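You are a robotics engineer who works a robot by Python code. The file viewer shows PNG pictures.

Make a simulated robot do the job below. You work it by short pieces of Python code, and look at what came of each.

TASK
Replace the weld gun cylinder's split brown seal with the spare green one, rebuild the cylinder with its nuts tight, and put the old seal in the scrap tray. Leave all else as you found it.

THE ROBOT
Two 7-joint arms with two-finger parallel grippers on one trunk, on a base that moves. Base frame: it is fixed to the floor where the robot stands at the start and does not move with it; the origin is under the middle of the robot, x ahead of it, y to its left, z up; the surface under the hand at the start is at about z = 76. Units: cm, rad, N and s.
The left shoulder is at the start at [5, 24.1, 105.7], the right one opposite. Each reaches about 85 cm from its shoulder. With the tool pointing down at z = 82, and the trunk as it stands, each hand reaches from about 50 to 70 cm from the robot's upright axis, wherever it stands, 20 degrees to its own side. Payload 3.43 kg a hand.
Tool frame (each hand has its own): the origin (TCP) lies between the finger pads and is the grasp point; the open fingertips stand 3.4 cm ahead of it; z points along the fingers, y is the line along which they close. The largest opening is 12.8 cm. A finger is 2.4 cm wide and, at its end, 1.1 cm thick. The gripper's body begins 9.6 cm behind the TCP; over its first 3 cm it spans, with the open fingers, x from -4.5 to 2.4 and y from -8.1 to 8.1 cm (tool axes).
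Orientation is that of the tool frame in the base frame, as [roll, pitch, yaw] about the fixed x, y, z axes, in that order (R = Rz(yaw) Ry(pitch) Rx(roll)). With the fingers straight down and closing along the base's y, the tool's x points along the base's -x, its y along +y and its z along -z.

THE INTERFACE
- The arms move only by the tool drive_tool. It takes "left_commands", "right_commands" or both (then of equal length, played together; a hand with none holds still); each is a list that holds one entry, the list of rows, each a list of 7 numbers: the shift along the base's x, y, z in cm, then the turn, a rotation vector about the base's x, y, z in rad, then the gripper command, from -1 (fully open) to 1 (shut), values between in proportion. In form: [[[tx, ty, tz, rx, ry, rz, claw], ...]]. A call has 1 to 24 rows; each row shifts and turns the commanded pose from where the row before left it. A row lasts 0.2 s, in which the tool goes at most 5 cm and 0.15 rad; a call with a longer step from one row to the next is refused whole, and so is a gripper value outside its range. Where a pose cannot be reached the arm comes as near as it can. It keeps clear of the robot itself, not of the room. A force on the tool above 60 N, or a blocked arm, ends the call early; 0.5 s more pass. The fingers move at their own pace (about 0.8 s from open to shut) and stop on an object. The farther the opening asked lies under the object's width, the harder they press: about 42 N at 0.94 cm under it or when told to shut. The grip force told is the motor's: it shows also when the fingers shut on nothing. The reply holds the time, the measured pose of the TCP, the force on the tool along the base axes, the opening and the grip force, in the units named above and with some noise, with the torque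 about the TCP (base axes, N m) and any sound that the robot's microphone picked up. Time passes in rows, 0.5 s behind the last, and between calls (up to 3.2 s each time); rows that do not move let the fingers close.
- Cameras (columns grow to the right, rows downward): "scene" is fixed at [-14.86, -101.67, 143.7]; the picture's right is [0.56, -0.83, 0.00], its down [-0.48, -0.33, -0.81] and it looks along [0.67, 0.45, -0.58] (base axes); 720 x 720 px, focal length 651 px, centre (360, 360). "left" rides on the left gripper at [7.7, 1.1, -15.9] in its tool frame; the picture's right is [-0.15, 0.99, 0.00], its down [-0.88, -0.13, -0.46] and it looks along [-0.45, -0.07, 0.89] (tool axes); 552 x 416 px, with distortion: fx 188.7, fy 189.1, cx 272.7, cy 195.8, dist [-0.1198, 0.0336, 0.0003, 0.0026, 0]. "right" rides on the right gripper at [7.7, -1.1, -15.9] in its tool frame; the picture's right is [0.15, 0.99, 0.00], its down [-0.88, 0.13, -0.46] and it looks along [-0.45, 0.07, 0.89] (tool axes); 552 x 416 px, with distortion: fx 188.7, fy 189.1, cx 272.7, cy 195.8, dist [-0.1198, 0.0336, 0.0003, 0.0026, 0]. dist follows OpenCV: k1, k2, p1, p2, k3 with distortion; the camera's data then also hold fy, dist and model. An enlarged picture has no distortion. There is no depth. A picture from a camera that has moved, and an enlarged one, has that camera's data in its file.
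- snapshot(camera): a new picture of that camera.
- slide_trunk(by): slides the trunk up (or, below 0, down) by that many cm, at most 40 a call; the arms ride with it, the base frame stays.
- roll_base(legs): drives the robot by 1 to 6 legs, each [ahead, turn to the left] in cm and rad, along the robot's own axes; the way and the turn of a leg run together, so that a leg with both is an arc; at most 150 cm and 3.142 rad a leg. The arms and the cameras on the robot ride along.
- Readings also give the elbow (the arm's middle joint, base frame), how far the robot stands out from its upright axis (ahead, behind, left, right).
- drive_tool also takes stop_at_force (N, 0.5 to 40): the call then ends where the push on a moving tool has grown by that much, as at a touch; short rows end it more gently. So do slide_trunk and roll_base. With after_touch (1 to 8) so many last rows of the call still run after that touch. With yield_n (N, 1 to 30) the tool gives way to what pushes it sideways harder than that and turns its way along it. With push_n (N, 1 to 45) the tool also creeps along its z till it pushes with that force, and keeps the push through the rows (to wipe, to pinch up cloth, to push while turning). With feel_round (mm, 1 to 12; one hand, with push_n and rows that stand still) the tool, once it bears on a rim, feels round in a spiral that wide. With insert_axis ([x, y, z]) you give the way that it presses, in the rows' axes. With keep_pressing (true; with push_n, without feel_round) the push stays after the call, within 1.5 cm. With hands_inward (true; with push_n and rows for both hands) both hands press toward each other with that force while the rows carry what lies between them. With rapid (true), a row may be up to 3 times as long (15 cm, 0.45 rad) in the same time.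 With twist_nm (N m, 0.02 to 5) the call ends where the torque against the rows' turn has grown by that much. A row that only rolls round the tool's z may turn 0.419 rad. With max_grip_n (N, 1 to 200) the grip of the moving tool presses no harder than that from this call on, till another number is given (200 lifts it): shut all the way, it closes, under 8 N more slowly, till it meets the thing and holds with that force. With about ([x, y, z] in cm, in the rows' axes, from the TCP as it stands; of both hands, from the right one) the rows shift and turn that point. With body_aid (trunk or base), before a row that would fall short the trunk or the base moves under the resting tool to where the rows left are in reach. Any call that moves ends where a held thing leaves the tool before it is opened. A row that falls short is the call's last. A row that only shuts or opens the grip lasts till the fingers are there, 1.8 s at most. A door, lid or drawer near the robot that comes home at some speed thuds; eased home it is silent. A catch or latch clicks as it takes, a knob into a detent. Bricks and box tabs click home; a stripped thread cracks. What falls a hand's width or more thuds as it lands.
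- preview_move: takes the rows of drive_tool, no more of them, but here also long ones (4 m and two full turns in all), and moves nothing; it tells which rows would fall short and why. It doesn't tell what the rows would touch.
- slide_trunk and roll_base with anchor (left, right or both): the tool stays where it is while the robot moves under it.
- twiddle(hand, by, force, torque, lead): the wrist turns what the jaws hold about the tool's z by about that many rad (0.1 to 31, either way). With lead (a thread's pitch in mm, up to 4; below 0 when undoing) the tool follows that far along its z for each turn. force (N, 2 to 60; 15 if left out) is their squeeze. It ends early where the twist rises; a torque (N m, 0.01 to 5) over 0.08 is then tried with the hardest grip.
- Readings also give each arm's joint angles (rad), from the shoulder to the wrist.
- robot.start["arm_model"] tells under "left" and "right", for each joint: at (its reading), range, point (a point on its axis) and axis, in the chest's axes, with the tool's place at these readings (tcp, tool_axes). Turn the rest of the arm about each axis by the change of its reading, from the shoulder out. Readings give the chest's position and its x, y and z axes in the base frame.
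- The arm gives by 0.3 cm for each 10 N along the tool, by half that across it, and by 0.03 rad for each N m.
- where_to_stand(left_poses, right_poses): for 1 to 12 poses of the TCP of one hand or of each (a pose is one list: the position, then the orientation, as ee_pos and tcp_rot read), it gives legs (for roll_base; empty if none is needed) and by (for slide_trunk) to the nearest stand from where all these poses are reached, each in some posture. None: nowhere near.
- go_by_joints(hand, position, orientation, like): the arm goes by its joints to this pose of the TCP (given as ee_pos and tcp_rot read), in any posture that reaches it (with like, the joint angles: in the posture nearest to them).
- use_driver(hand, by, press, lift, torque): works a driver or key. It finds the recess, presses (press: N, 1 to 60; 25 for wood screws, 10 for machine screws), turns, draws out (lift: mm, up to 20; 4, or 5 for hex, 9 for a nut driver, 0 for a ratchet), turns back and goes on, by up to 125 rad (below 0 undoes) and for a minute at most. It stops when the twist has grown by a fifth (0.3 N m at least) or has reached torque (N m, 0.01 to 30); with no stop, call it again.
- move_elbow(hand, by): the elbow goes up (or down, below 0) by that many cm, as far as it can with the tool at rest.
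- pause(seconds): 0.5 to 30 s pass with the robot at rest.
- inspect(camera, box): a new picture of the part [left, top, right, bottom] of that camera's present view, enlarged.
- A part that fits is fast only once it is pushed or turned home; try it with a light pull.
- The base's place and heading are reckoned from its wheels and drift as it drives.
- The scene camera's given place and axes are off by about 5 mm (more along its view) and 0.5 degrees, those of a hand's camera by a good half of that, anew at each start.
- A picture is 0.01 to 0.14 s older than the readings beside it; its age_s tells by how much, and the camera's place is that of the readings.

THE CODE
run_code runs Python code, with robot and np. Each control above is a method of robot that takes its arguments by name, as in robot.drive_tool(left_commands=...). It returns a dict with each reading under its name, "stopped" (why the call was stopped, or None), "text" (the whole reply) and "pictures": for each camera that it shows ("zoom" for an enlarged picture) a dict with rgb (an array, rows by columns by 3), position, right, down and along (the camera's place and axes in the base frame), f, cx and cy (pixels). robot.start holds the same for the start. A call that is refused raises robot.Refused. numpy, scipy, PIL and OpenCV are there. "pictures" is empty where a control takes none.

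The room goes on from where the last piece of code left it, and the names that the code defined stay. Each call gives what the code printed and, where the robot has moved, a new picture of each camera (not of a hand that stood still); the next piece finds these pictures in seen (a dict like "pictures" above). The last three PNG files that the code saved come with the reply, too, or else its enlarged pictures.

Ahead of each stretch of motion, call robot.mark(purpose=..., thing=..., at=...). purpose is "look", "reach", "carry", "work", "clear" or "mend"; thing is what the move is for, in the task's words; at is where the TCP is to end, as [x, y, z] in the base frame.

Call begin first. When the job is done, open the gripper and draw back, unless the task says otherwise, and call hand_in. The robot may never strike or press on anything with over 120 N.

Request:
begin()

```text
The code runs in /workdir/runs/start0.
time_s: 0.0
left_ee_pos: [43.94, -2.61, 98.23]
left_tcp_rot: [-3.141, 0.001, 3.141]
left_force: [-0.5, -0.5, 0.0]
left_moment: [0.0, 0.0, 0.01]
left_finger_gap: 12.8
left_grip_force: 0.1
left_joint angles: [1.653, 0.035, -1.141, 1.361, 1.564, -2.011, 1.342]
left_elbow: [35.86, 23.52, 108.88]
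right_ee_pos: [29.26, -41.55, 94.94]
right_tcp_rot: [-3.141, 0.0, 3.14]
right_force: [-0.2, 0.2, 0.2]
right_moment: [0.05, 0.0, -0.01]
right_finger_gap: 12.8
right_grip_force: 0.0
right_joint angles: [-0.485, 1.52, 0.986, 2.152, 1.822, -2.011, 0.602]
right_elbow: [6.21, -55.36, 105.0]
trunk travel left (down, up): [-22.9, 17.2]
robot x, y, heading: [-0.15, 0.03, -0.0]
stands out: [48.5, 28.0, 30.1, 61.3]
chest position: [-0.04, 0.05, 105.95]
chest axes: [[1.0, 0.0, 0.0], [0.0, 1.0, 0.0], [0.0, 0.0, 1.0]]
at 0 s; pictures: scene, right, left
```

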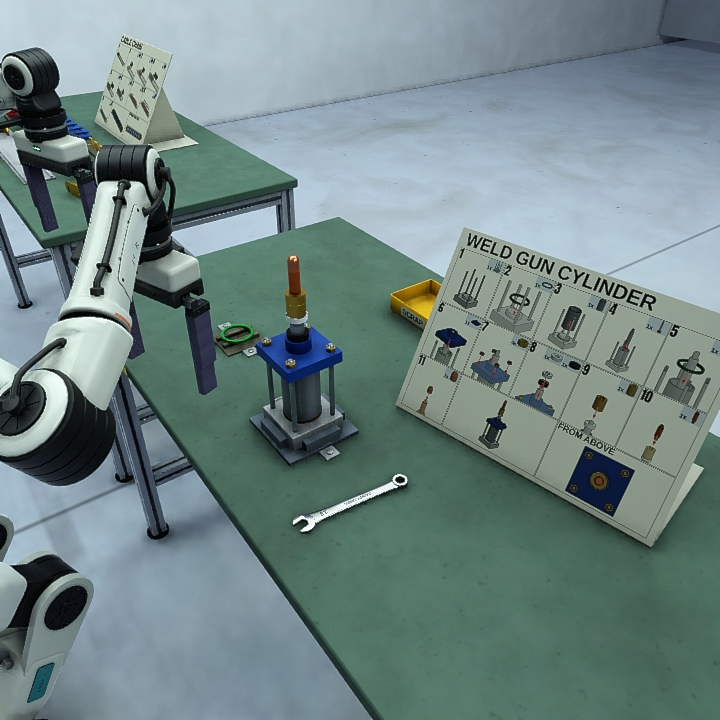

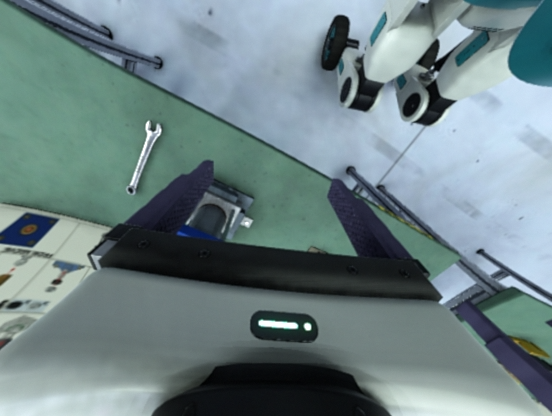

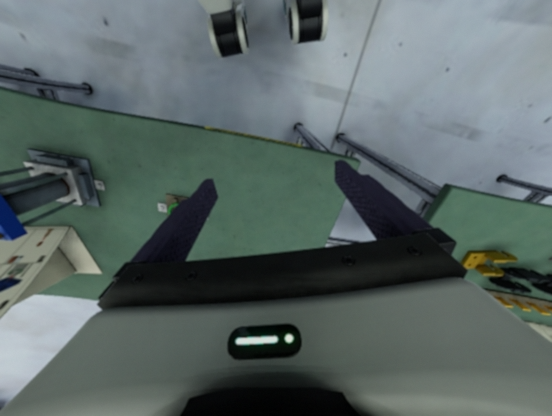

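```python
from PIL import Image
import json
print(robot.start.keys())
print({k:v for k,v in robot.start['pictures']['scene'].items() if k!='rgb'})
print({k:v for k,v in robot.start['pictures']['left'].items() if k!='rgb'})
def zoom(cam, box, name):
    r = robot.inspect(camera=cam, box=box)
    p = r['pictures']['zoom']
    Image.fromarray(p['rgb']).save(name+'.png')
    return p
z1=zoom('scene',[430,230,600,400],'z1')
z2=zoom('scene',[560,270,720,430],'z2')
z3=zoom('scene',[395,300,565,470],'z3')
print(z1['rgb'].shape,{k:v for k,v in z1.items() if k!='rgb'})
```

```text
dict_keys(['stopped', 'text', 'time_s', 'left_ee_pos', 'left_tcp_rot', 'left_force', 'left_moment', 'left_finger_gap', 'left_grip_force', 'left_joint angles', 'left_elbow', 'right_ee_pos', 'right_tcp_rot', 'right_force', 'right_moment', 'right_finger_gap', 'right_grip_force', 'right_joint angles', 'right_elbow', 'trunk travel left (down, up)', 'robot x, y, heading', 'stands out', 'chest position', 'chest axes', 'pictures', 'arm_model'])
{'position': array([ -14.86, -101.67,  143.7 ]), 'right': array([ 0.5586, -0.8294,  0.    ]), 'down': array([-0.4849, -0.3266, -0.8113]), 'along': array([ 0.6729,  0.4532, -0.5846]), 'f': 650.6, 'cx': 360.0, 'cy': 360.0, 'age_s': 0.056}
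{'position': array([ 36.17,  -1.47, 114.31]), 'right': array([ 1.471e-01,  9.891e-01, -5.000e-04]), 'down': array([ 0.8807, -0.1307,  0.4555]), 'along': array([ 0.4504, -0.0674, -0.8903]), 'f': 188.7, 'cx': 272.7, 'cy': 195.8, 'fy': 189.1, 'dist': array([-0.1198,  0.0336,  0.0003,  0.0026,  0.    ]), 'model': 'radial', 'age_s': 0.029}
(720, 720, 3) {'position': array([ -14.86, -101.67,  143.7 ]), 'right': array([ 0.5586, -0.8294,  0.    ]), 'down': array([-0.4849, -0.3266, -0.8113]), 'along': array([ 0.6729,  0.4532, -0.5846]), 'f': 2755.7, 'cx': -296.5, 'cy': 550.6, 'age_s': 0.056}
at 0 s; pictures: z1.png, z2.png, z3.png
```

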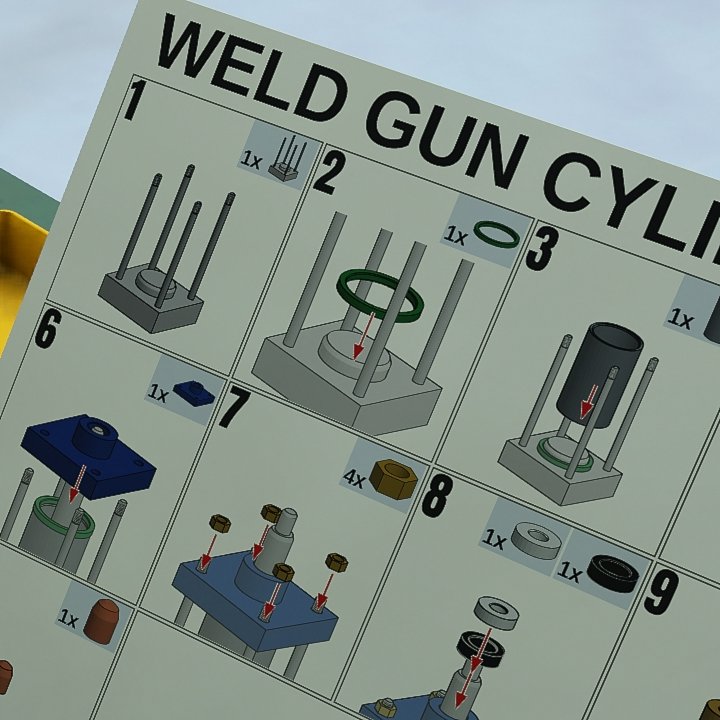

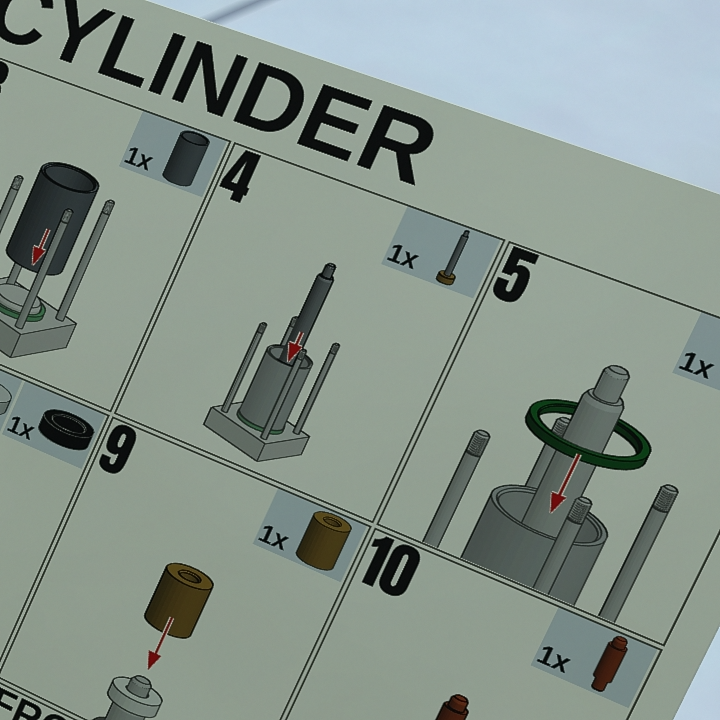

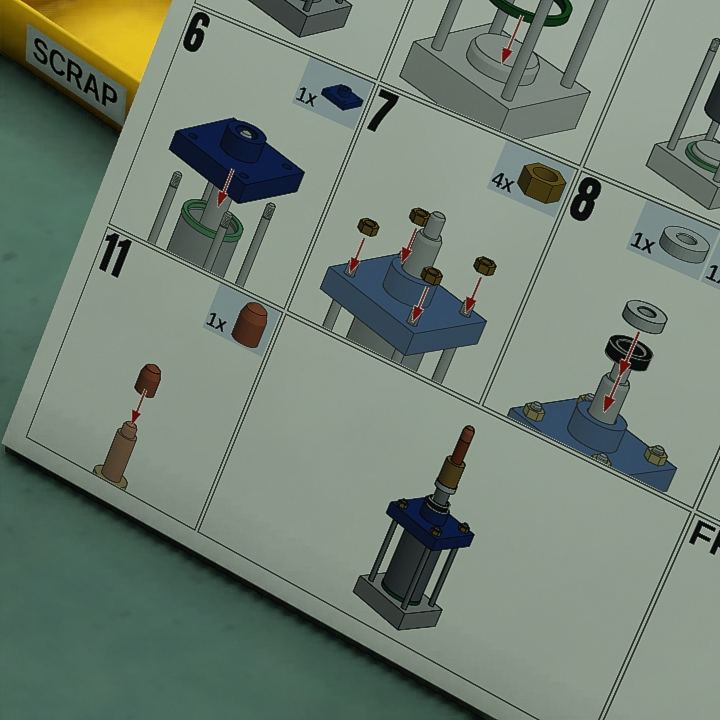

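```python
z1=zoom('scene',[235,245,365,375],'z1')
z2=zoom('scene',[240,350,365,475],'z2')
z3=zoom('scene',[190,290,290,390],'z3')
```

```text
at 0 s; pictures: z1.png, z2.png, z3.png
```

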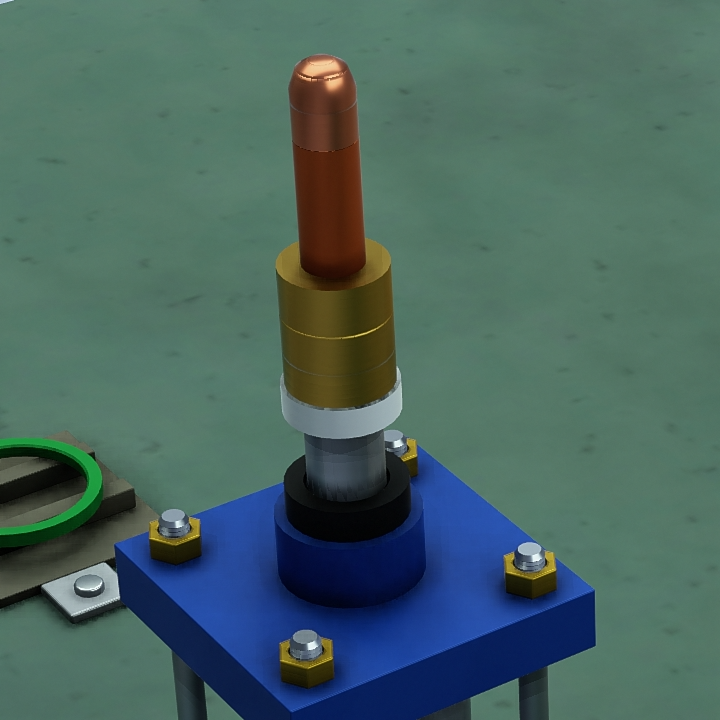

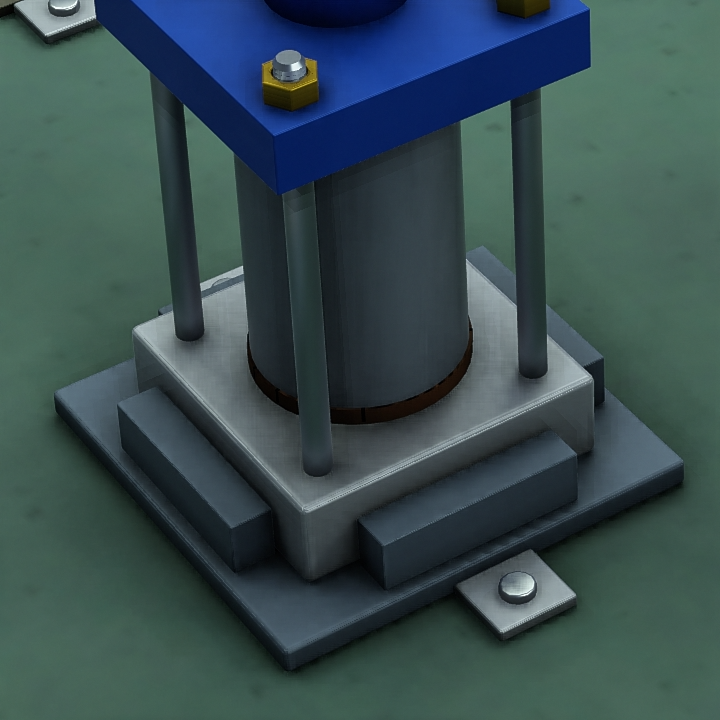

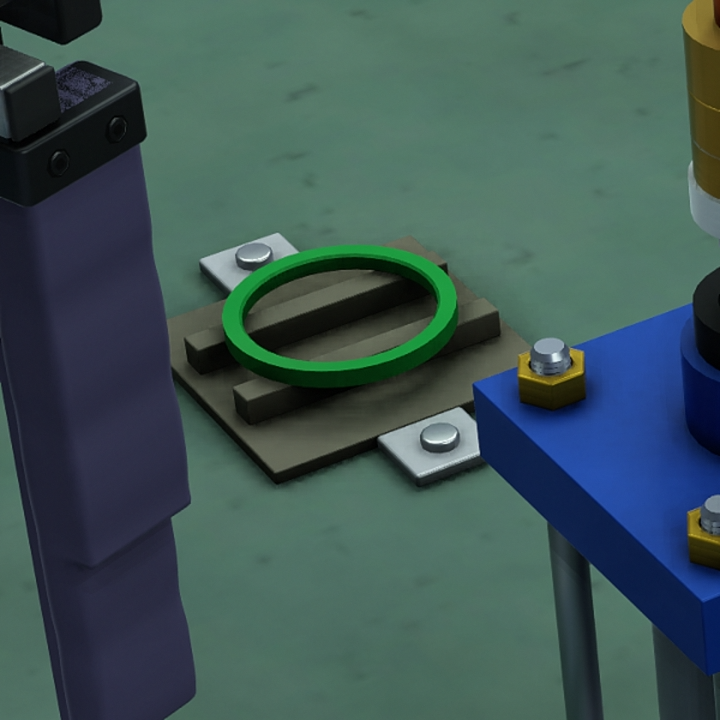

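```python
z4=zoom('scene',[285,440,415,570],'z4')
z5=zoom('scene',[530,370,700,540],'z5')
z6=zoom('scene',[370,250,470,350],'z6')
```

```text
at 0 s; pictures: z4.png, z5.png, z6.png
```

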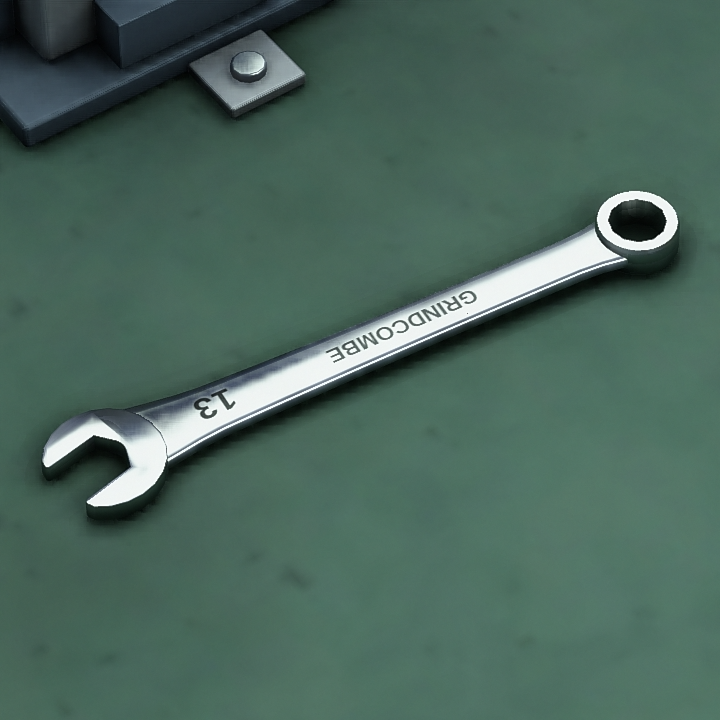

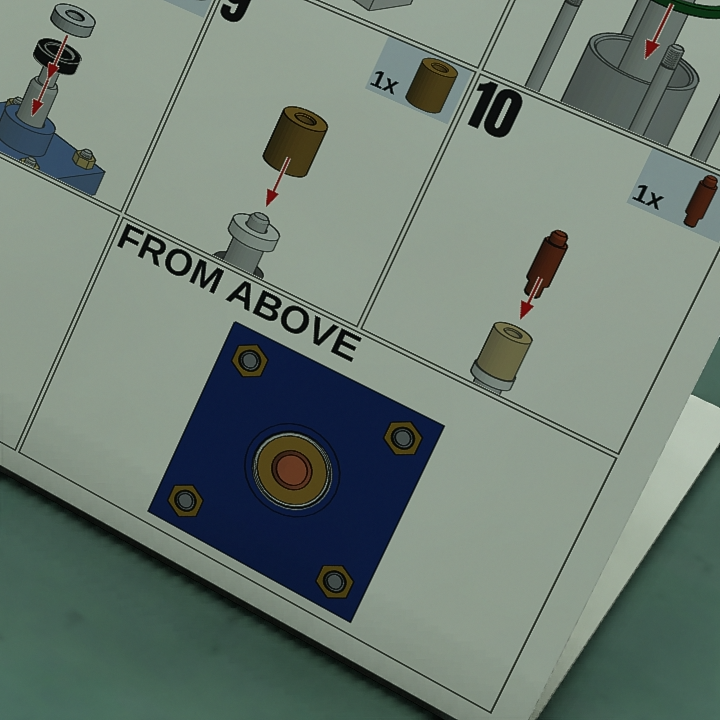

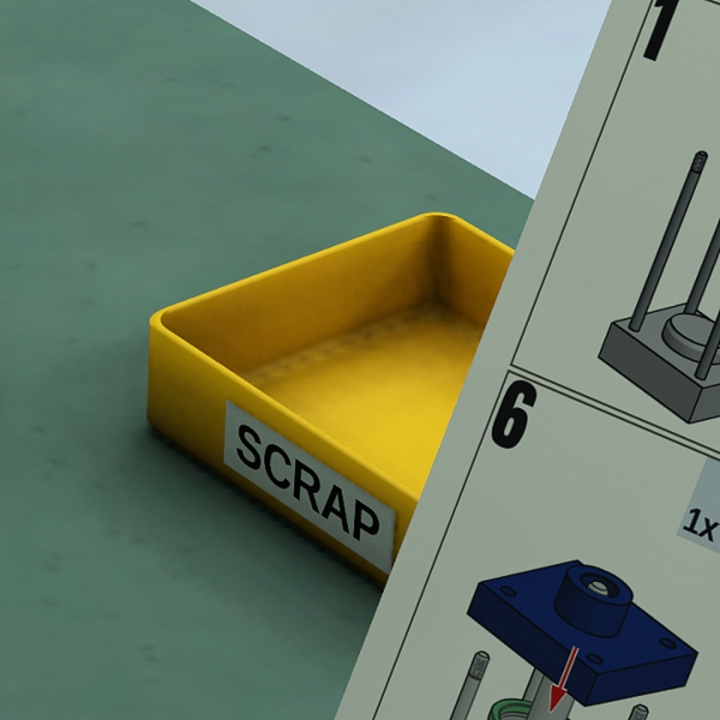

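```python
import cv2
from scipy.spatial.transform import Rotation as Rot
from scipy.optimize import least_squares
np.set_printoptions(precision=3,suppress=True,linewidth=150)
def ray(p,u,v):
    if 'dist' in p and p.get('dist') is not None:
        K=np.array([[p['f'],0,p['cx']],[0,p.get('fy',p['f']),p['cy']],[0,0,1]])
        x,y=cv2.undistortPointsIter(np.array([[[u,v]]],float),K,np.array(p['dist'],float),None,None,(3,100,1e-9))[0,0]
    else:
        x,y=(u-p['cx'])/p['f'],(v-p['cy'])/p.get('fy',p['f'])
    d=p['along']+x*p['right']+y*p['down']
    return np.array(p['position'],float),d/np.linalg.norm(d)
def onz(p,u,v,z):
    o,d=ray(p,u,v); return o+d*(z-o[2])/d[2]
def proj(p,X):
    X=np.atleast_2d(X)-p['position']
    c=np.stack([X@p['right'],X@p['down'],X@p['along']],1)
    x,y=c[:,0]/c[:,2],c[:,1]/c[:,2]
    if 'dist' in p and p.get('dist') is not None:
        k1,k2,p1,p2,k3=p['dist']; r2=x*x+y*y
        s=1+k1*r2+k2*r2*r2+k3*r2**3
        x,y=x*s+2*p1*x*y+p2*(r2+2*x*x), y*s+p1*(r2+2*y*y)+2*p2*x*y
    return np.stack([x*p['f']+p['cx'],y*p.get('fy',p['f'])+p['cy']],1)
def tri(obs):
    A=np.zeros((3,3));b=np.zeros(3)
    for p,u,v in obs:
        o,d=ray(p,u,v);M=np.eye(3)-np.outer(d,d);A+=M;b+=M@o
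    X=np.linalg.solve(A,b)
    return X,[np.linalg.norm(np.cross(X-ray(p,u,v)[0],ray(p,u,v)[1])) for p,u,v in obs]
S0=dict(top=z1,bot=z2,seal=z3,span=z4,scrap=z6)
for n,uv in dict(a=(56,412),b=(290,669),c=(683,483)).items(): print('plate',n,onz(z2,*uv,76))
for n,uv in dict(open_=(108,465),ring=(637,220)).items(): print('span',n,onz(z4,*uv,76.7))
print('seal',onz(z3,340,305,77.8),onz(z3,222,310,77.8),onz(z3,458,298,77.8))
print('scrap',onz(z6,150,428,76),onz(z6,385,580,76),onz(z6,437,305,76.2))
sc=robot.start['pictures']['scene']
for uv in [(397,405),(652,547),(703,468),(338,217),(130,370),(380,719)]: print(uv,onz(sc,*uv,76))
zl=zoom('left',[0,120,140,260],'z1')
zr=zoom('right',[110,110,270,270],'z2')
zl2=zoom('left',[130,160,230,260],'z3')
print({k:v for k,v in zl.items() if k!='rgb'},zl['rgb'].shape)
print(robot.start['arm_model'])
```

```text
plate a [ 39.639 -44.046  76.   ]
plate b [ 35.563 -55.523  76.   ]
plate c [ 46.832 -59.857  76.   ]
span open_ [ 27.855 -64.169  76.7  ]
span ring [ 41.562 -70.439  76.7  ]
seal [ 55.586 -26.972  77.8  ] [ 53.731 -24.632  77.8  ] [ 57.518 -29.256  77.8  ]
scrap [ 80.811 -44.651  76.   ] [ 77.733 -53.841  76.   ] [ 90.926 -48.098  76.2  ]
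(397, 405) [ 56.054 -61.154  76.   ]
(652, 547) [  50.062 -102.74    76.   ]
(703, 468) [  68.617 -105.273   76.   ]
(338, 217) [111.881  -9.516  76.   ]
(130, 370) [ 38.202 -17.606  76.   ]
(380, 719) [ 12.849 -85.439  76.   ]
{'position': array([ 36.17,  -1.47, 114.31]), 'right': array([ 0.147,  0.989, -0.001]), 'down': array([ 0.881, -0.131,  0.456]), 'along': array([ 0.45 , -0.067, -0.89 ]), 'f': 500.2, 'cx': 864.2, 'cy': 226.3, 'age_s': 0.029} (417, 552, 3)
{'left': {'at': [1.65265, 0.03543, -1.14162, 1.36153, 1.56347, -2.0101, 1.34251], 'range': [[-1.15192, 2.96706], [-0.40143, 2.56563], [-2.56563, 2.56563], [0.03491, 2.51327], [-2.86234, 2.86234], [-2.00713, 2.00713], [-3.00197, 3.00197]], 'point': [[5.0, 17.68, 0.0], [5.0, 24.12, 0.0], [14.26, 24.44, 0.76], [35.87, 23.39, 3.37], [39.79, 15.38, 7.44], [43.97, -2.61, 16.11], [43.97, -2.61, 10.61]], 'axis': [[0.0, -1.0, 0.0], [-0.0819, 0.0, 0.9966], [-0.996, -0.0353, -0.0818], [0.0891, -0.4159, -0.9051], [-0.2049, 0.8816, -0.4253], [-0.974, -0.2264, 0.0001], [0.0001, 0.0, 1.0]], 'slides': [False, False, False, False, False, False, False], 'tcp': [43.97, -2.61, -7.49], 'tool_axes': [[-1.0, 0.0, 0.0001], [0.0, 1.0, 0.0], [-0.0001, 0.0, -1.0]]}, 'right': {'at': [-0.4852, 1.51983, 0.98576, 2.15182, 1.82212, -2.00992, 0.60144], 'range': [[-1.15192, 2.96706], [-0.40143, 2.56563], [-2.56563, 2.56563], [0.03491, 2.51327], [-2.86234, 2.86234], [-2.00713, 2.00713], [-3.00197, 3.00197]], 'point': [[5.0, -17.67, 0.0], [5.0, -24.11, 0.0], [4.78, -33.4, -0.42], [6.02, -55.16, -0.44], [14.1, -51.96, 4.09], [29.32, -41.5, 12.77], [29.32, -41.5, 7.27]], 'axis': [[0.0, -1.0, 0.0], [-0.8846, 0.0, 0.4663], [-0.0238, -0.9987, -0.0451], [-0.4803, -0.0281, 0.8766], [0.746, 0.5126, 0.4252], [0.5663, -0.8242, 0.0001], [0.0, -0.0001, -1.0]],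 'slides': [False, False, False, False, False, False, False], 'tcp': [29.32, -41.5, -10.83], 'tool_axes': [[-1.0, -0.0005, 0.0], [-0.0005, 1.0, -0.0001], [0.0, -0.0001, -1.0]]}}
at 0 s; pictures: z1.png, z2.png, z3.png
```

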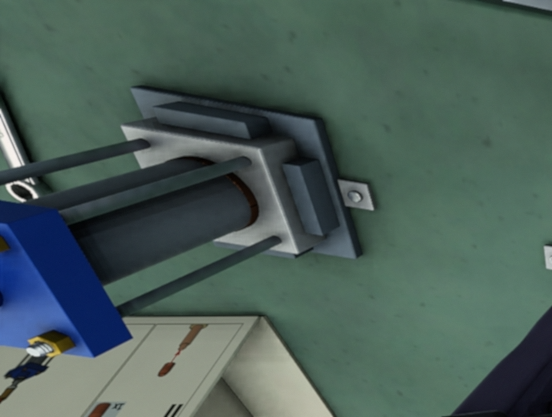

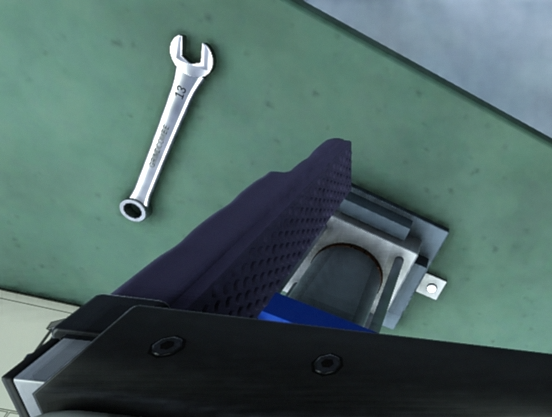

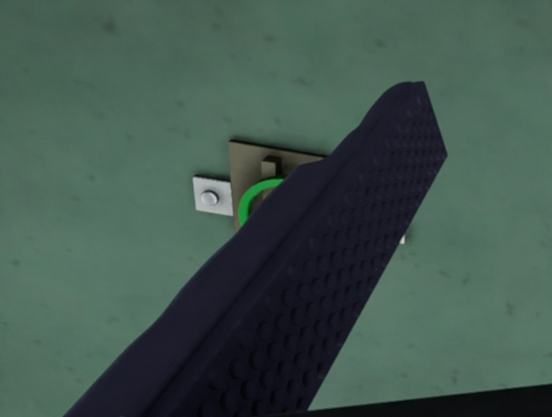

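```python
T=S0['top'];B=S0['bot'];SP=S0['span'];SE=S0['seal']
print('plate corner a',tri([(B,56,393),(zl,320,118),(zr,448,232)]))
print('plate corner b',tri([(B,288,655),(zl,131,88)]))
print('block corner a',tri([(B,134,329),(zl,292,141),(zr,420,252)]))
print('block corner b',tri([(B,302,510),(zl,122,125)]))
print('ring',tri([(SP,637,220),(zr,133,209)]))
print('open',tri([(SP,112,452),(zr,192,60)]))
print('bolt',tri([(zl,355,196),(zr,431,288)]))
print('bolt seal',tri([(SE,440,435),(zl2,209,199)]))
print('cap corner',tri([(T,115,543),(zl,95,357)]))
print('stud',tri([(T,174,518),(zl,33,351)]))
# fit model of the cylinder in scene view
def model(q):
    cx,cy,yaw,zb,hb,zc,hc,tc,hs,zs,hp,zp=q
    R=np.array([[np.cos(yaw),-np.sin(yaw)],[np.sin(yaw),np.cos(yaw)]])
    f=lambda a,b,z:np.r_[np.array([cx,cy])+R@[a,b],z]
    return [(B,f(-hp,hp,zp),(56,393)),(B,f(-hp,-hp,zp),(288,655)),(B,f(hp,-hp,zp),(683,463)),
     (B,f(-hp,hp,76),(56,411)),(B,f(-hp,-hp,76),(290,669)),(B,f(hp,-hp,76),(683,483)),
     (B,f(-hb,hb,zb),(134,329)),(B,f(-hb,-hb,zb),(302,510)),(B,f(hb,-hb,zb),(593,377)),(B,f(-hb,-hb,zp),(308,581)),
     (T,f(-hc,hc,zc),(115,543)),(T,f(-hc,-hc,zc),(292,712)),(T,f(hc,-hc,zc),(595,590)),(T,f(hc,-hc,zc-tc),(595,647)),(B,f(-hc,-hc,zc-tc),(278,194)),(B,f(-hc,-hc,zc),(274,135)),
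     (T,f(-hs,hs,zs),(174,517)),(T,f(-hs,-hs,zs),(305,638)),(T,f(hs,-hs,zs),(529,549)),(T,f(hs,hs,zs),(394,436)),
     (B,f(-hs,hs,zb),(190,332)),(B,f(-hs,-hs,zb),(317,466)),(B,f(hs,-hs,zb),(533,369))]
r=least_squares(lambda q:np.concatenate([proj(p,X)[0]-uv for p,X,uv in model(q)]),[43,-52,-.36,78.5,4,90,4,1.5,3,91,6,76.5])
print(dict(zip('cx,cy,yaw,zb,hb,zc,hc,tc,hs,zs,hp,zp'.split(','),r.x.round(3))),np.abs(r.fun).max())
q0=r.x
def zaxis(p,u,v,c=q0[:2]):
    o,d=ray(p,u,v); t=((c-o[:2])@d[:2])/(d[:2]@d[:2]); X=o+t*d
    return X[2],np.linalg.norm(X[:2]-c)
for n,a,b in [('capTop',(303,66),(340,66)),('cap',(289,97),(357,92)),('capbot',(293,135),(359,130)),('shankbot',(301,260),(366,256)),('brassTop',(275,267),(391,261)),('brassbot',(285,378),(397,372)),('whiteTop',(280,381),(401,375)),('whitebot',(283,409),(403,402)),('rod',(306,460),(385,456)),('blacktop',(284,483),(410,476)),('blackbot',(287,510),(412,503)),('bosstop',(274,512),(424,504)),('bossbot',(279,568),(426,558))]:
    print(n,np.round(zaxis(T,*a),2),np.round(zaxis(T,*b),2))
for n,a,b in [('barrel',(247,330),(468,312)),('seal',(246,350),(473,330))]:
    print(n,np.round(zaxis(B,*a),2),np.round(zaxis(B,*b),2))
```

```text
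plate corner a (array([ 40.019, -43.87 ,  76.631]), [np.float64(0.23761113395556777), np.float64(0.09286422644860699), np.float64(0.262783676826838)])
plate corner b (array([ 35.6  , -55.779,  76.886]), [np.float64(0.29303014791185944), np.float64(0.2930301479118762)])
block corner a (array([ 41.35 , -45.649,  78.352]), [np.float64(0.12182813324838376), np.float64(0.3744935058053907), np.float64(0.3194681777729601)])
block corner b (array([ 37.822, -54.638,  79.513]), [np.float64(0.2955234924345141), np.float64(0.29552349243452336)])
ring (array([ 41.787, -70.402,  76.661]), [np.float64(0.14912407018295684), np.float64(0.14912407018296747)])
open (array([ 28.745, -63.77 ,  76.239]), [np.float64(0.20946219847035402), np.float64(0.20946219847035544)])
bolt (array([ 46.179, -44.746,  77.047]), [np.float64(0.03954276148490421), np.float64(0.03954276148492125)])
bolt seal (array([ 54.364, -31.54 ,  76.514]), [np.float64(0.2958575136927063), np.float64(0.29585751369272745)])
cap corner (array([ 45.642, -44.342,  91.384]), [np.float64(3.5779602219258693), np.float64(3.5779602219258737)])
stud (array([ 45.197, -46.366,  92.337]), [np.float64(2.7493807883826418), np.float64(2.7493807883826578)])
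{'cx': np.float64(43.333), 'cy': np.float64(-51.949), 'yaw': np.float64(-0.356), 'zb': np.float64(79.311), 'hb': np.float64(4.395), 'zc': np.float64(91.139), 'hc': np.float64(4.454), 'tc': np.float64(1.767), 'hs': np.float64(3.287), 'zs': np.float64(92.167), 'hp': np.float64(6.124), 'zp': np.float64(76.669)} 4.570544272962479
capTop [105.35   0.35] [105.31   0.5 ]
cap [104.57   0.73] [104.61   0.86]
capbot [103.57   0.7 ] [103.61   0.86]
shankbot [100.19   0.73] [100.2    0.84]
brassTop [100.05   1.36] [100.04   1.44]
brassbot [96.9   1.33] [96.89  1.43]
whiteTop [96.83  1.46] [96.8   1.53]
whitebot [96.01  1.44] [96.01  1.54]
rod [94.46  0.96] [94.44  1.01]
blacktop [93.83  1.56] [93.8   1.61]
blackbot [93.01  1.53] [92.99  1.62]
bosstop [92.98  1.86] [92.94  1.93]
bossbot [91.26  1.85] [91.28  1.91]
barrel [80.42  2.96] [80.48  2.85]
seal [79.75  3.03] [79.86  2.97]
at 0 s; pictures: none, as the robot has not moved
```

```python
g1=zoom('scene',[100,220,280,400],'z1')
g2=zoom('scene',[0,90,150,240],'z2')
g3=zoom('scene',[590,315,650,375],'z3')
print(robot.start['text'])
```

```text
time_s: 0.0
left_ee_pos: [43.94, -2.61, 98.23]
left_tcp_rot: [-3.141, 0.001, 3.141]
left_force: [-0.5, -0.5, 0.0]
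left_moment: [0.0, 0.0, 0.01]
left_finger_gap: 12.8
left_grip_force: 0.1
left_joint angles: [1.653, 0.035, -1.141, 1.361, 1.564, -2.011, 1.342]
left_elbow: [35.86, 23.52, 108.88]
right_ee_pos: [29.26, -41.55, 94.94]
right_tcp_rot: [-3.141, 0.0, 3.14]
right_force: [-0.2, 0.2, 0.2]
right_moment: [0.05, 0.0, -0.01]
right_finger_gap: 12.8
right_grip_force: 0.0
right_joint angles: [-0.485, 1.52, 0.986, 2.152, 1.822, -2.011, 0.602]
right_elbow: [6.21, -55.36, 105.0]
trunk travel left (down, up): [-22.9, 17.2]
robot x, y, heading: [-0.15, 0.03, -0.0]
stands out: [48.5, 28.0, 30.1, 61.3]
chest position: [-0.04, 0.05, 105.95]
chest axes: [[1.0, 0.0, 0.0], [0.0, 1.0, 0.0], [0.0, 0.0, 1.0]]
at 0 s; pictures: z1.png, z2.png, z3.png
```

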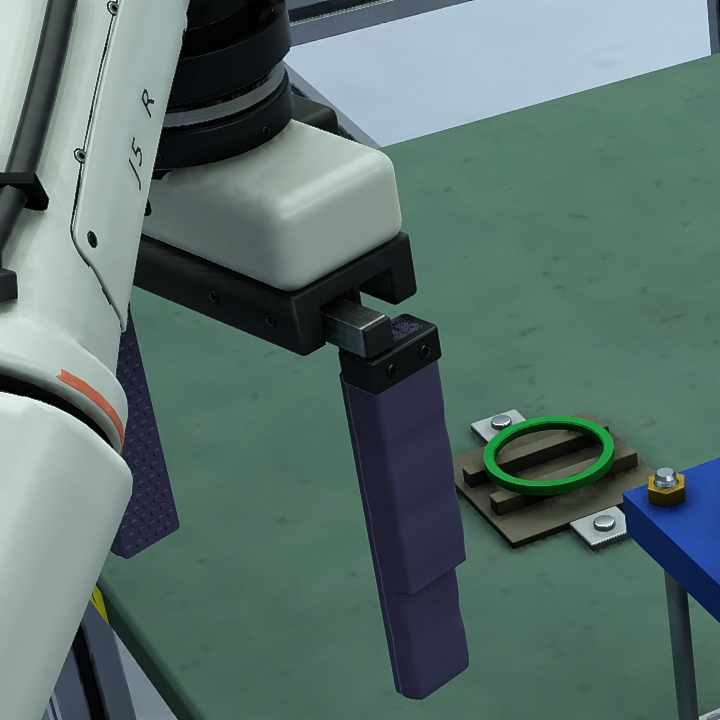

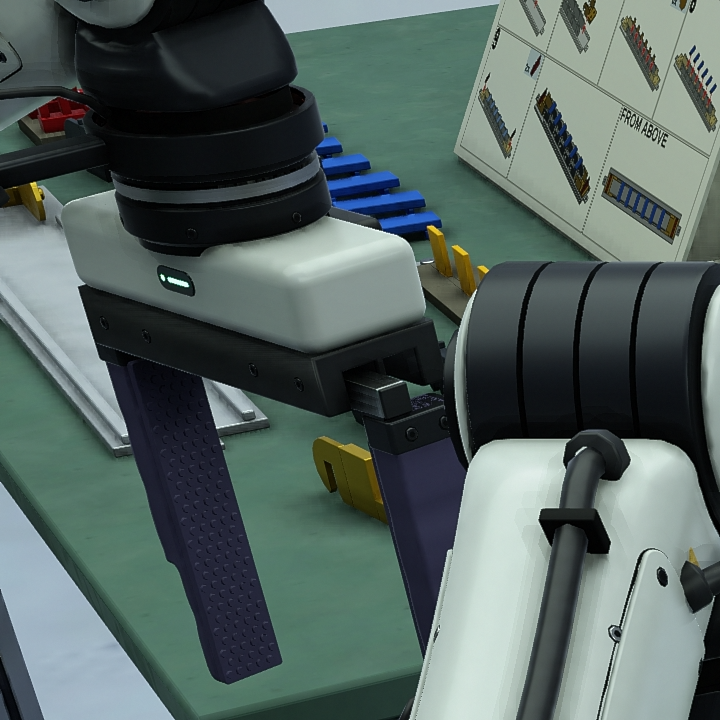

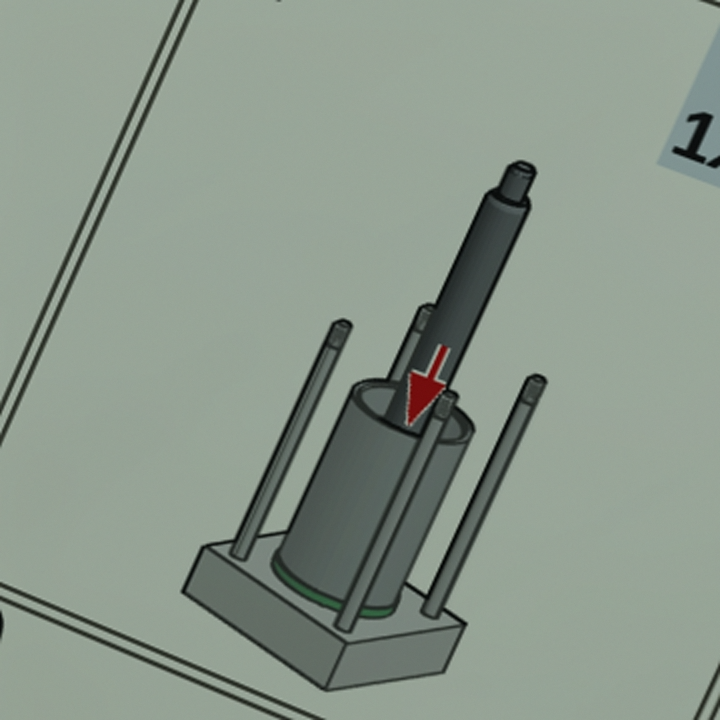

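```python
def ony(p,u,v,y):
    o,d=ray(p,u,v); return o+d*(y-o[1])/d[1]
def onx(p,u,v,x):
    o,d=ray(p,u,v); return o+d*(x-o[0])/d[0]
P=np.array([29.26,-41.55,94.94])
for n,X in dict(farin_a=(-1.2,6.4,-3.4),farin_b=(1.2,6.4,-3.4),nearin_a=(-1.2,-6.4,-3.4),nearout_a=(-1.2,-7.5,-3.4),nearout_b=(1.2,-7.5,-3.4)).items(): print(n,proj(g1,P+X))
PL=np.array([43.94,-2.61,98.23])
for n,X in dict(farin_a=(-1.2,6.4,-3.4),farin_b=(1.2,6.4,-3.4)).items(): print(n,proj(g2,PL+X))
for n,uv in dict(tipin=(396,692),tipout=(420,699),step=(414,596),base_in=(342,375),base_out=(378,397),blk=(372,368)).items(): print(n,onx(g1,*uv,29.26-1.2)-P)
for n,uv in dict(railbot=(308,355),railtop=(294,293)).items(): print(n,onx(g1,*uv,29.26-2.4)-P)
def crop(p,box,name,s=3):
    Image.fromarray(p['rgb']).crop(box).resize(((box[2]-box[0])*s,(box[3]-box[1])*s),Image.BICUBIC).save(name+'.png')
g4=zoom('scene',[120,300,240,420],'z1')
g5=zoom('right',[170,140,370,290],'z2')
g6=zoom('left',[180,140,380,290],'z3')
```

```text
farin_a [[133.032 553.606]]
farin_b [[187.389 520.485]]
nearin_a [[400.219 683.122]]
nearout_a [[424.918 695.095]]
nearout_b [[477.755 656.821]]
farin_a [[227.985 679.501]]
farin_b [[284.603 656.895]]
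tipin [-1.2   -6.111 -3.892]
tipout [-1.2   -7.228 -3.68 ]
step [-1.2   -7.811  0.676]
base_in [-1.2   -6.323  8.197]
base_out [-1.2   -7.759  7.935]
blk [-1.2   -7.719  8.919]
railbot [-2.4   -6.485  9.547]
railtop [-2.4   -6.392 11.576]
at 0 s; pictures: z1.png, z2.png, z3.png
```

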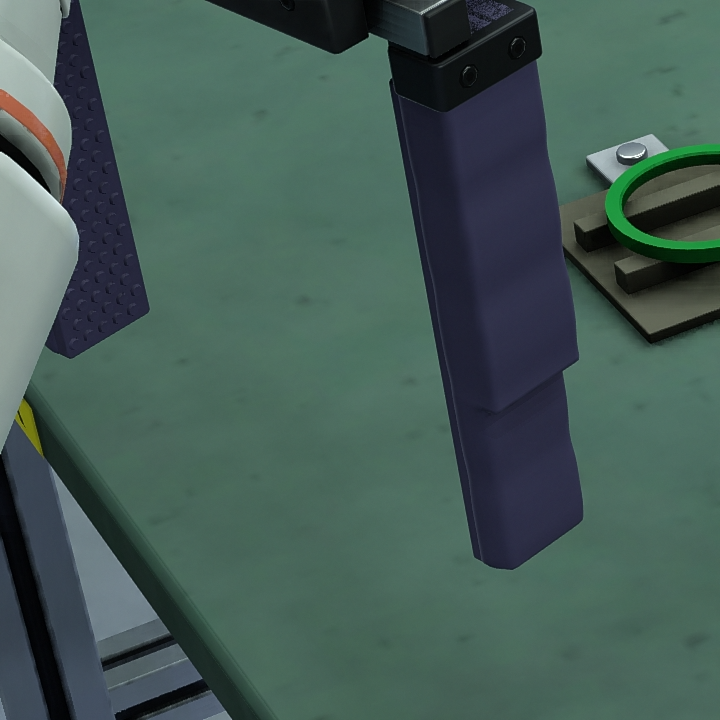

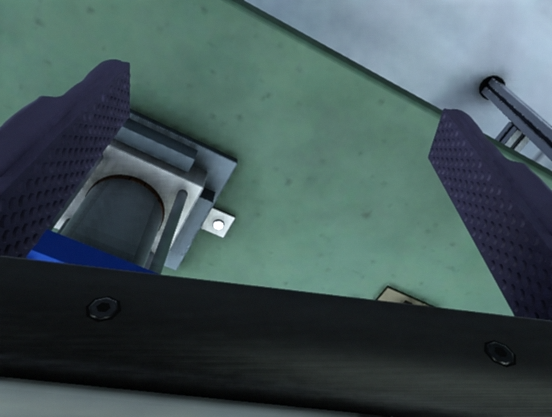

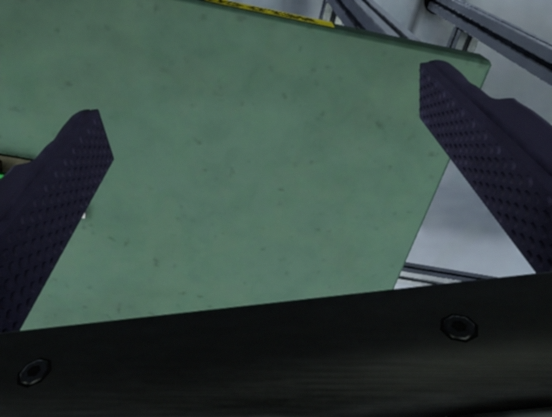

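```python
g7=zoom('right',[290,0,552,200],'z1')
g8=zoom('left',[170,0,400,170],'z2')
g9=zoom('scene',[0,400,320,720],'z3')
pr=robot.start['pictures']['right'];pl=robot.start['pictures']['left']
for uv in [(229,45),(307,30)]: print('wheel',onz(pl,*uv,50),onz(pl,*uv,35),onz(pl,*uv,10))
for uv in [(335,40),(355,100),(415,115)]: print('r',onz(pr,*uv,50),onz(pr,*uv,35),onz(pr,*uv,10))
print(tri([(pl,229,45),(pr,360,100)]),tri([(pl,307,30),(pr,425,112)]))
for uv in [(88,88),(298,127),(342,138)]: print('foot',onz(pl,*uv,0))
```

```text
wheel [ 18.743 -11.732  50.   ] [ 14.678 -14.125  35.   ] [  7.903 -18.115  10.   ]
wheel [18.548 10.706 50.   ] [14.437 13.545 35.   ] [ 7.587 18.279 10.   ]
r [  3.266 -28.357  50.   ] [ -1.258 -24.855  35.   ] [ -8.8   -19.017  10.   ]
r [ 17.048 -18.401  50.   ] [ 15.917 -12.447  35.   ] [14.032 -2.523 10.   ]
r [17.497  2.283 50.   ] [16.476 13.332 35.   ] [14.776 31.745 10.   ]
(array([ 16.168, -13.133,  40.987]), [np.float64(0.1345439950362212), np.float64(0.1345439950362298)]) (array([15.479, 12.691, 40.197]), [np.float64(0.3843933194160018), np.float64(0.38439331941600974)])
foot [   9.246 -105.745    0.   ]
foot [51.744 11.002  0.   ]
foot [61.563 36.753  0.   ]
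at 0 s; pictures: z1.png, z2.png, z3.png
```

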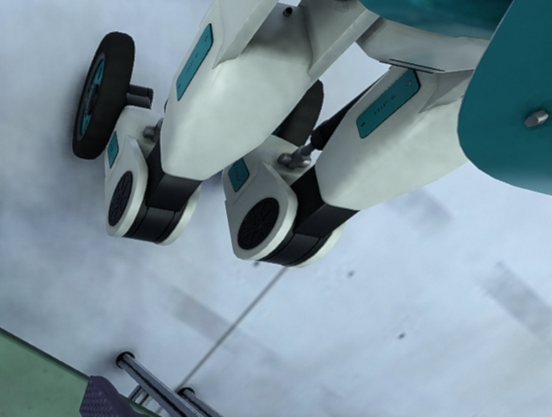

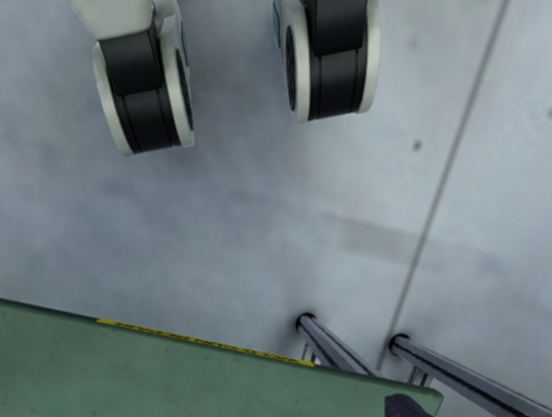

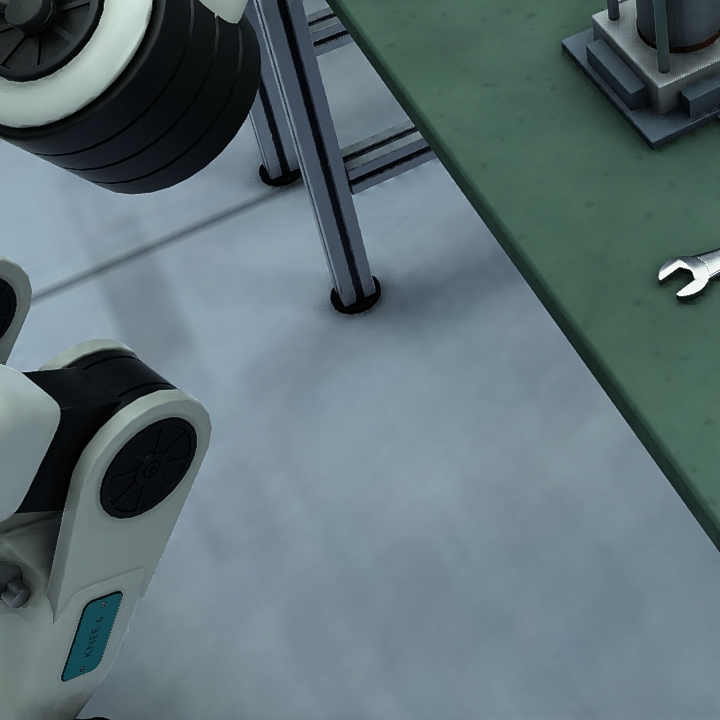

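```python
from scipy.spatial.transform import Slerp
last=robot.start
GR={'left':-1.0,'right':-1.0}
LOG=[]
def upd(r):
    global last
    if 'right_ee_pos' in r: last=r; LOG.append({k:v for k,v in r.items() if k not in('pictures','text')})
    return r
def pos(h,r=None): return np.array((r or last)[h+'_ee_pos'],float)
def rot(h,r=None): return Rot.from_euler('xyz',(r or last)[h+'_tcp_rot'])
def down(head):  # fingers down, tool x heading in degrees
    a=np.radians(head); x=np.array([np.cos(a),np.sin(a),0]); z=np.array([0,0,-1.]); return Rot.from_matrix(np.c_[x,np.cross(z,x),z])
def head(h,r=None):
    x=rot(h,r).as_matrix()[:,0]; return np.degrees(np.arctan2(x[1],x[0]))
def claw(gap): return float(np.clip(1-2*gap/12.8,-1,1))
def show(h,r=None):
    r=r or last
    M=rot(h,r).as_matrix()
    print(f"t={r['time_s']} {h} p={pos(h,r)} head={head(h,r):.1f} z={M[:,2]} F={r[h+'_force']} M={r[h+'_moment']} gap={r[h+'_finger_gap']} g={r[h+'_grip_force']} j={np.round(r[h+'_joint angles'],2)} el={r[h+'_elbow']} stop={r['stopped']}")
    for l in r['text'].split('\n'):
        if any(w in l.lower() for w in('sound','heard','short','click','thud','crack','slip','left the')): print('   >>',l)
def plan(p0,R0,g0,wps,vmax=4.0,wmax=0.14,n=None,ease=True):
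    # wps: (position, Rotation or rotation vector from the one before, claw); rounded corners, eased ends
    P=[np.array(p0,float)];RV=[];G=[g0];Rc=R0
    for p,R,g in wps:
        P.append(P[-1] if p is None else np.array(p,float))
        rv=np.zeros(3) if R is None else ((R*Rc.inv()).as_rotvec() if isinstance(R,Rot) else np.array(R,float))
        RV.append(rv);Rc=Rot.from_rotvec(rv)*Rc;G.append(G[-1] if g is None else g)
    L=np.array([max(np.linalg.norm(P[i+1]-P[i])/vmax,np.linalg.norm(RV[i])/wmax,1e-3) for i in range(len(RV))]);C=np.r_[0,np.cumsum(L)]
    N=max(int(np.ceil(C[-1]+(1.0 if ease and C[-1]>1 else 0))),1)
    if n: N=max(N,n)
    w=np.ones(N)
    if ease and N>2: w[0]=w[-1]=0.5
    s=np.r_[0,np.cumsum(w)]/w.sum()*C[-1]
    def at(t):
        i=min(np.searchsorted(C,t,side='right')-1,len(L)-1);f=(t-C[i])/L[i];R=R0
        for k in range(i): R=Rot.from_rotvec(RV[k])*R
        return P[i]+f*(P[i+1]-P[i]),Rot.from_rotvec(RV[i]*f)*R,G[i]+f*(G[i+1]-G[i])
    S=[at(t) for t in s]
    return [[*map(float,b[0]-a[0]),*map(float,(b[1]*a[1].inv()).as_rotvec()),float(np.clip(b[2],-1,1))] for a,b in zip(S,S[1:])]
def rows_to(h,wps,**k): return plan(pos(h),rot(h),GR[h],wps,**k)
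def drive(h,rows,quiet=False,**k):
    for i in range(0,len(rows),24):
        part=rows[i:i+24]
        r=upd(robot.drive_tool(**{h+'_commands':[part]},**k));GR[h]=part[-1][6]
        if r['stopped']: break
    if not quiet: show(h)
    return r
def go(h,wps,vmax=4.0,wmax=0.14,n=None,quiet=False,**k): return drive(h,rows_to(h,wps,vmax=vmax,wmax=wmax,n=n),quiet,**k)
def preview(h,wps):
    rows=rows_to(h,wps,vmax=15,wmax=0.5,ease=False)
    print(robot.preview_move(**{h+'_commands':[rows]})['text'])
# bench axes
TH=q0[2];nv=np.array([np.cos(TH),np.sin(TH),0]);lv=np.array([-np.sin(TH),np.cos(TH),0]);zv=np.array([0,0,1.])
stand=np.array([13.4,-13.4,0]);Rs=Rot.from_euler('z',-np.pi/4)
park=62*nv+0*lv+100*zv
Rpark=Rot.from_rotvec(nv*np.radians(-20))*down(np.degrees(TH)+180)
print(park,Rpark.as_matrix()[:,2]@lv)
robot.mark(purpose='reach',thing='stand at the weld gun cylinder',at=list(park))
upd(robot.slide_trunk(by=10));show('left');show('right')
tgt=Rs.inv().apply(park-stand);Rt=Rs.inv()*Rpark
print(tgt);preview('left',[(tgt,Rt,None)])
print(last['text'])
```

```text
[ 58.104 -21.632 100.   ] -0.3420201433256687
t=1.8 left p=[ 43.97  -2.57 108.27] head=180.0 z=[ 0.001 -0.001 -1.   ] F=[0.6, -0.2, -0.5] M=[0.0, 0.0, 0.05] gap=12.8 g=0.1 j=[ 1.66  0.04 -1.14  1.36  1.57 -2.01  1.34] el=[35.94, 23.51, 118.96] stop=None
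t=1.8 right p=[ 29.29 -41.58 104.88] head=179.9 z=[-0.    -0.001 -1.   ] F=[0.5, 0.2, -0.4] M=[-0.03, -0.02, -0.03] gap=12.8 g=0.0 j=[-0.55  1.52  1.04  2.15  1.83 -2.01  0.6 ] el=[5.93, -55.33, 115.29] stop=None
[ 37.431  25.79  100.   ]
every row is in reach
time_s: 1.8
left_ee_pos: [43.97, -2.57, 108.27]
left_tcp_rot: [-3.141, 0.001, 3.141]
left_force: [0.6, -0.2, -0.5]
left_moment: [0.0, 0.0, 0.05]
left_finger_gap: 12.8
left_grip_force: 0.1
left_joint angles: [1.655, 0.035, -1.143, 1.36, 1.566, -2.009, 1.342]
left_elbow: [35.94, 23.51, 118.96]
right_ee_pos: [29.29, -41.58, 104.88]
right_tcp_rot: [-3.141, 0.0, 3.14]
right_force: [0.5, 0.2, -0.4]
right_moment: [-0.03, -0.02, -0.03]
right_finger_gap: 12.8
right_grip_force: 0.0
right_joint angles: [-0.546, 1.522, 1.045, 2.15, 1.826, -2.007, 0.6]
right_elbow: [5.93, -55.33, 115.29]
trunk travel left (down, up): [-32.9, 7.2]
robot x, y, heading: [-0.15, 0.03, -0.0]
stands out: [48.5, 28.0, 30.1, 61.3]
chest position: [-0.05, -0.06, 115.47]
chest axes: [[1.0, 0.0, -0.0002], [0.0, 1.0, 0.0001], [0.0002, -0.0001, 1.0]]
at 2 s; pictures: scene, right, left
```

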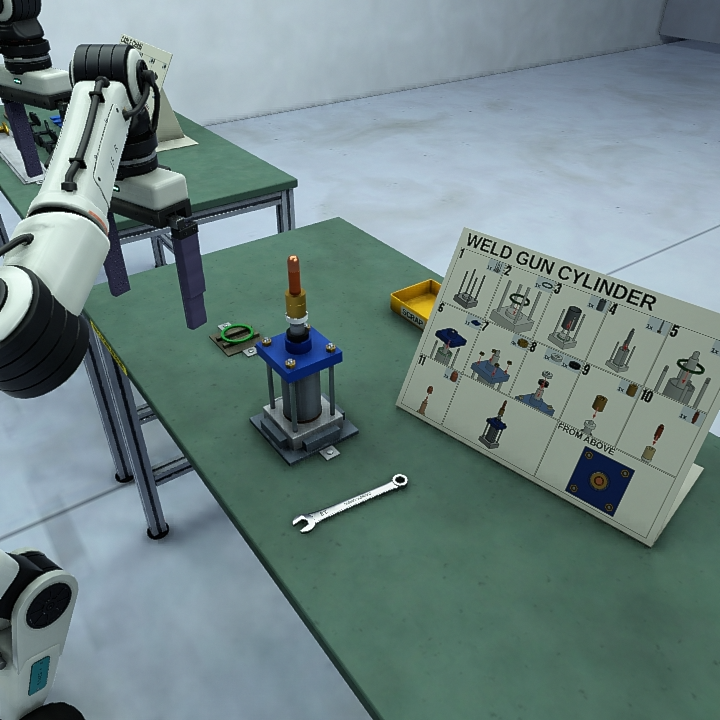

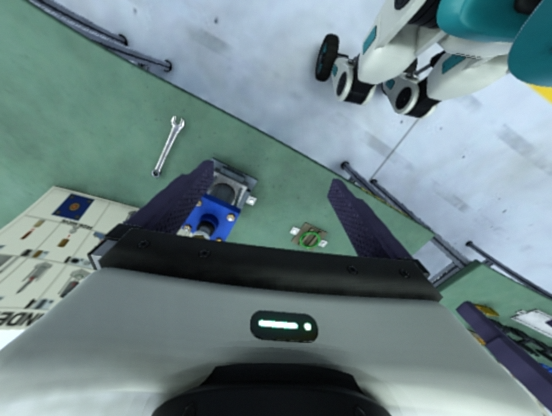

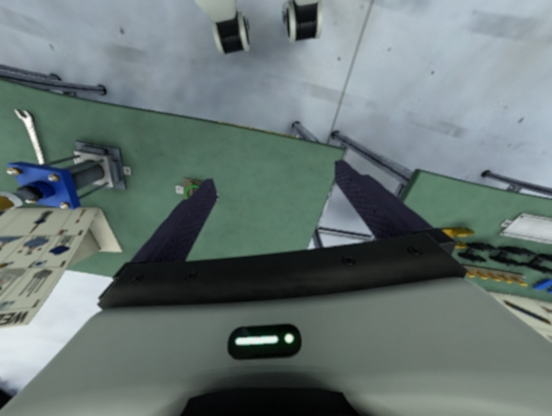

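```python
A1=dict(r=zoom('right',[170,150,280,250],'a'),l=zoom('left',[0,130,130,228],'b'),rs=zoom('right',[270,200,362,270],'c'))
go('left',[(tgt,Rt,None)])
upd(robot.roll_base(legs=[[0,-np.pi/4],[19,0]]))
print(last['text'])
Image.fromarray(A1['r']['rgb']).save('z1.png');Image.fromarray(A1['l']['rgb']).save('z2.png')
```

```text
t=4.0 left p=[ 37.29  25.88 100.07] head=-155.6 z=[ 0.145 -0.314 -0.938] F=[0.5, 0.6, -0.5] M=[-0.02, 0.01, -0.04] gap=12.8 g=0.2 j=[ 1.43  1.36 -1.18  2.21  1.79 -1.45  1.29] el=[13.56, 53.85, 115.38] stop=None
time_s: 7.8
left_ee_pos: [58.96, -20.84, 100.05]
left_tcp_rot: [-2.793, 0.001, 2.802]
left_force: [-0.2, 0.0, 0.6]
left_moment: [0.01, 0.02, -0.03]
left_finger_gap: 12.8
left_grip_force: 0.0
left_joint angles: [1.426, 1.36, -1.176, 2.213, 1.792, -1.454, 1.293]
left_elbow: [61.48, 16.32, 115.45]
right_ee_pos: [6.45, -63.71, 104.88]
right_tcp_rot: [3.141, 0.001, 2.373]
right_force: [-0.3, -0.4, -1.4]
right_moment: [0.03, 0.02, 0.02]
right_finger_gap: 12.8
right_grip_force: 0.0
right_joint angles: [-0.546, 1.52, 1.042, 2.152, 1.82, -2.005, 0.6]
right_elbow: [-19.95, -57.5, 115.21]
trunk travel left (down, up): [-33.0, 7.1]
robot x, y, heading: [13.97, -13.69, -0.765]
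stands out: [41.7, 28.0, 60.6, 61.3]
chest position: [14.24, -13.71, 115.91]
chest axes: [[0.719, -0.695, -0.0003], [0.695, 0.719, 0.0], [0.0002, -0.0002, 1.0]]
at 8 s; pictures: scene, right, left, c.png, z1.png, z2.png
```

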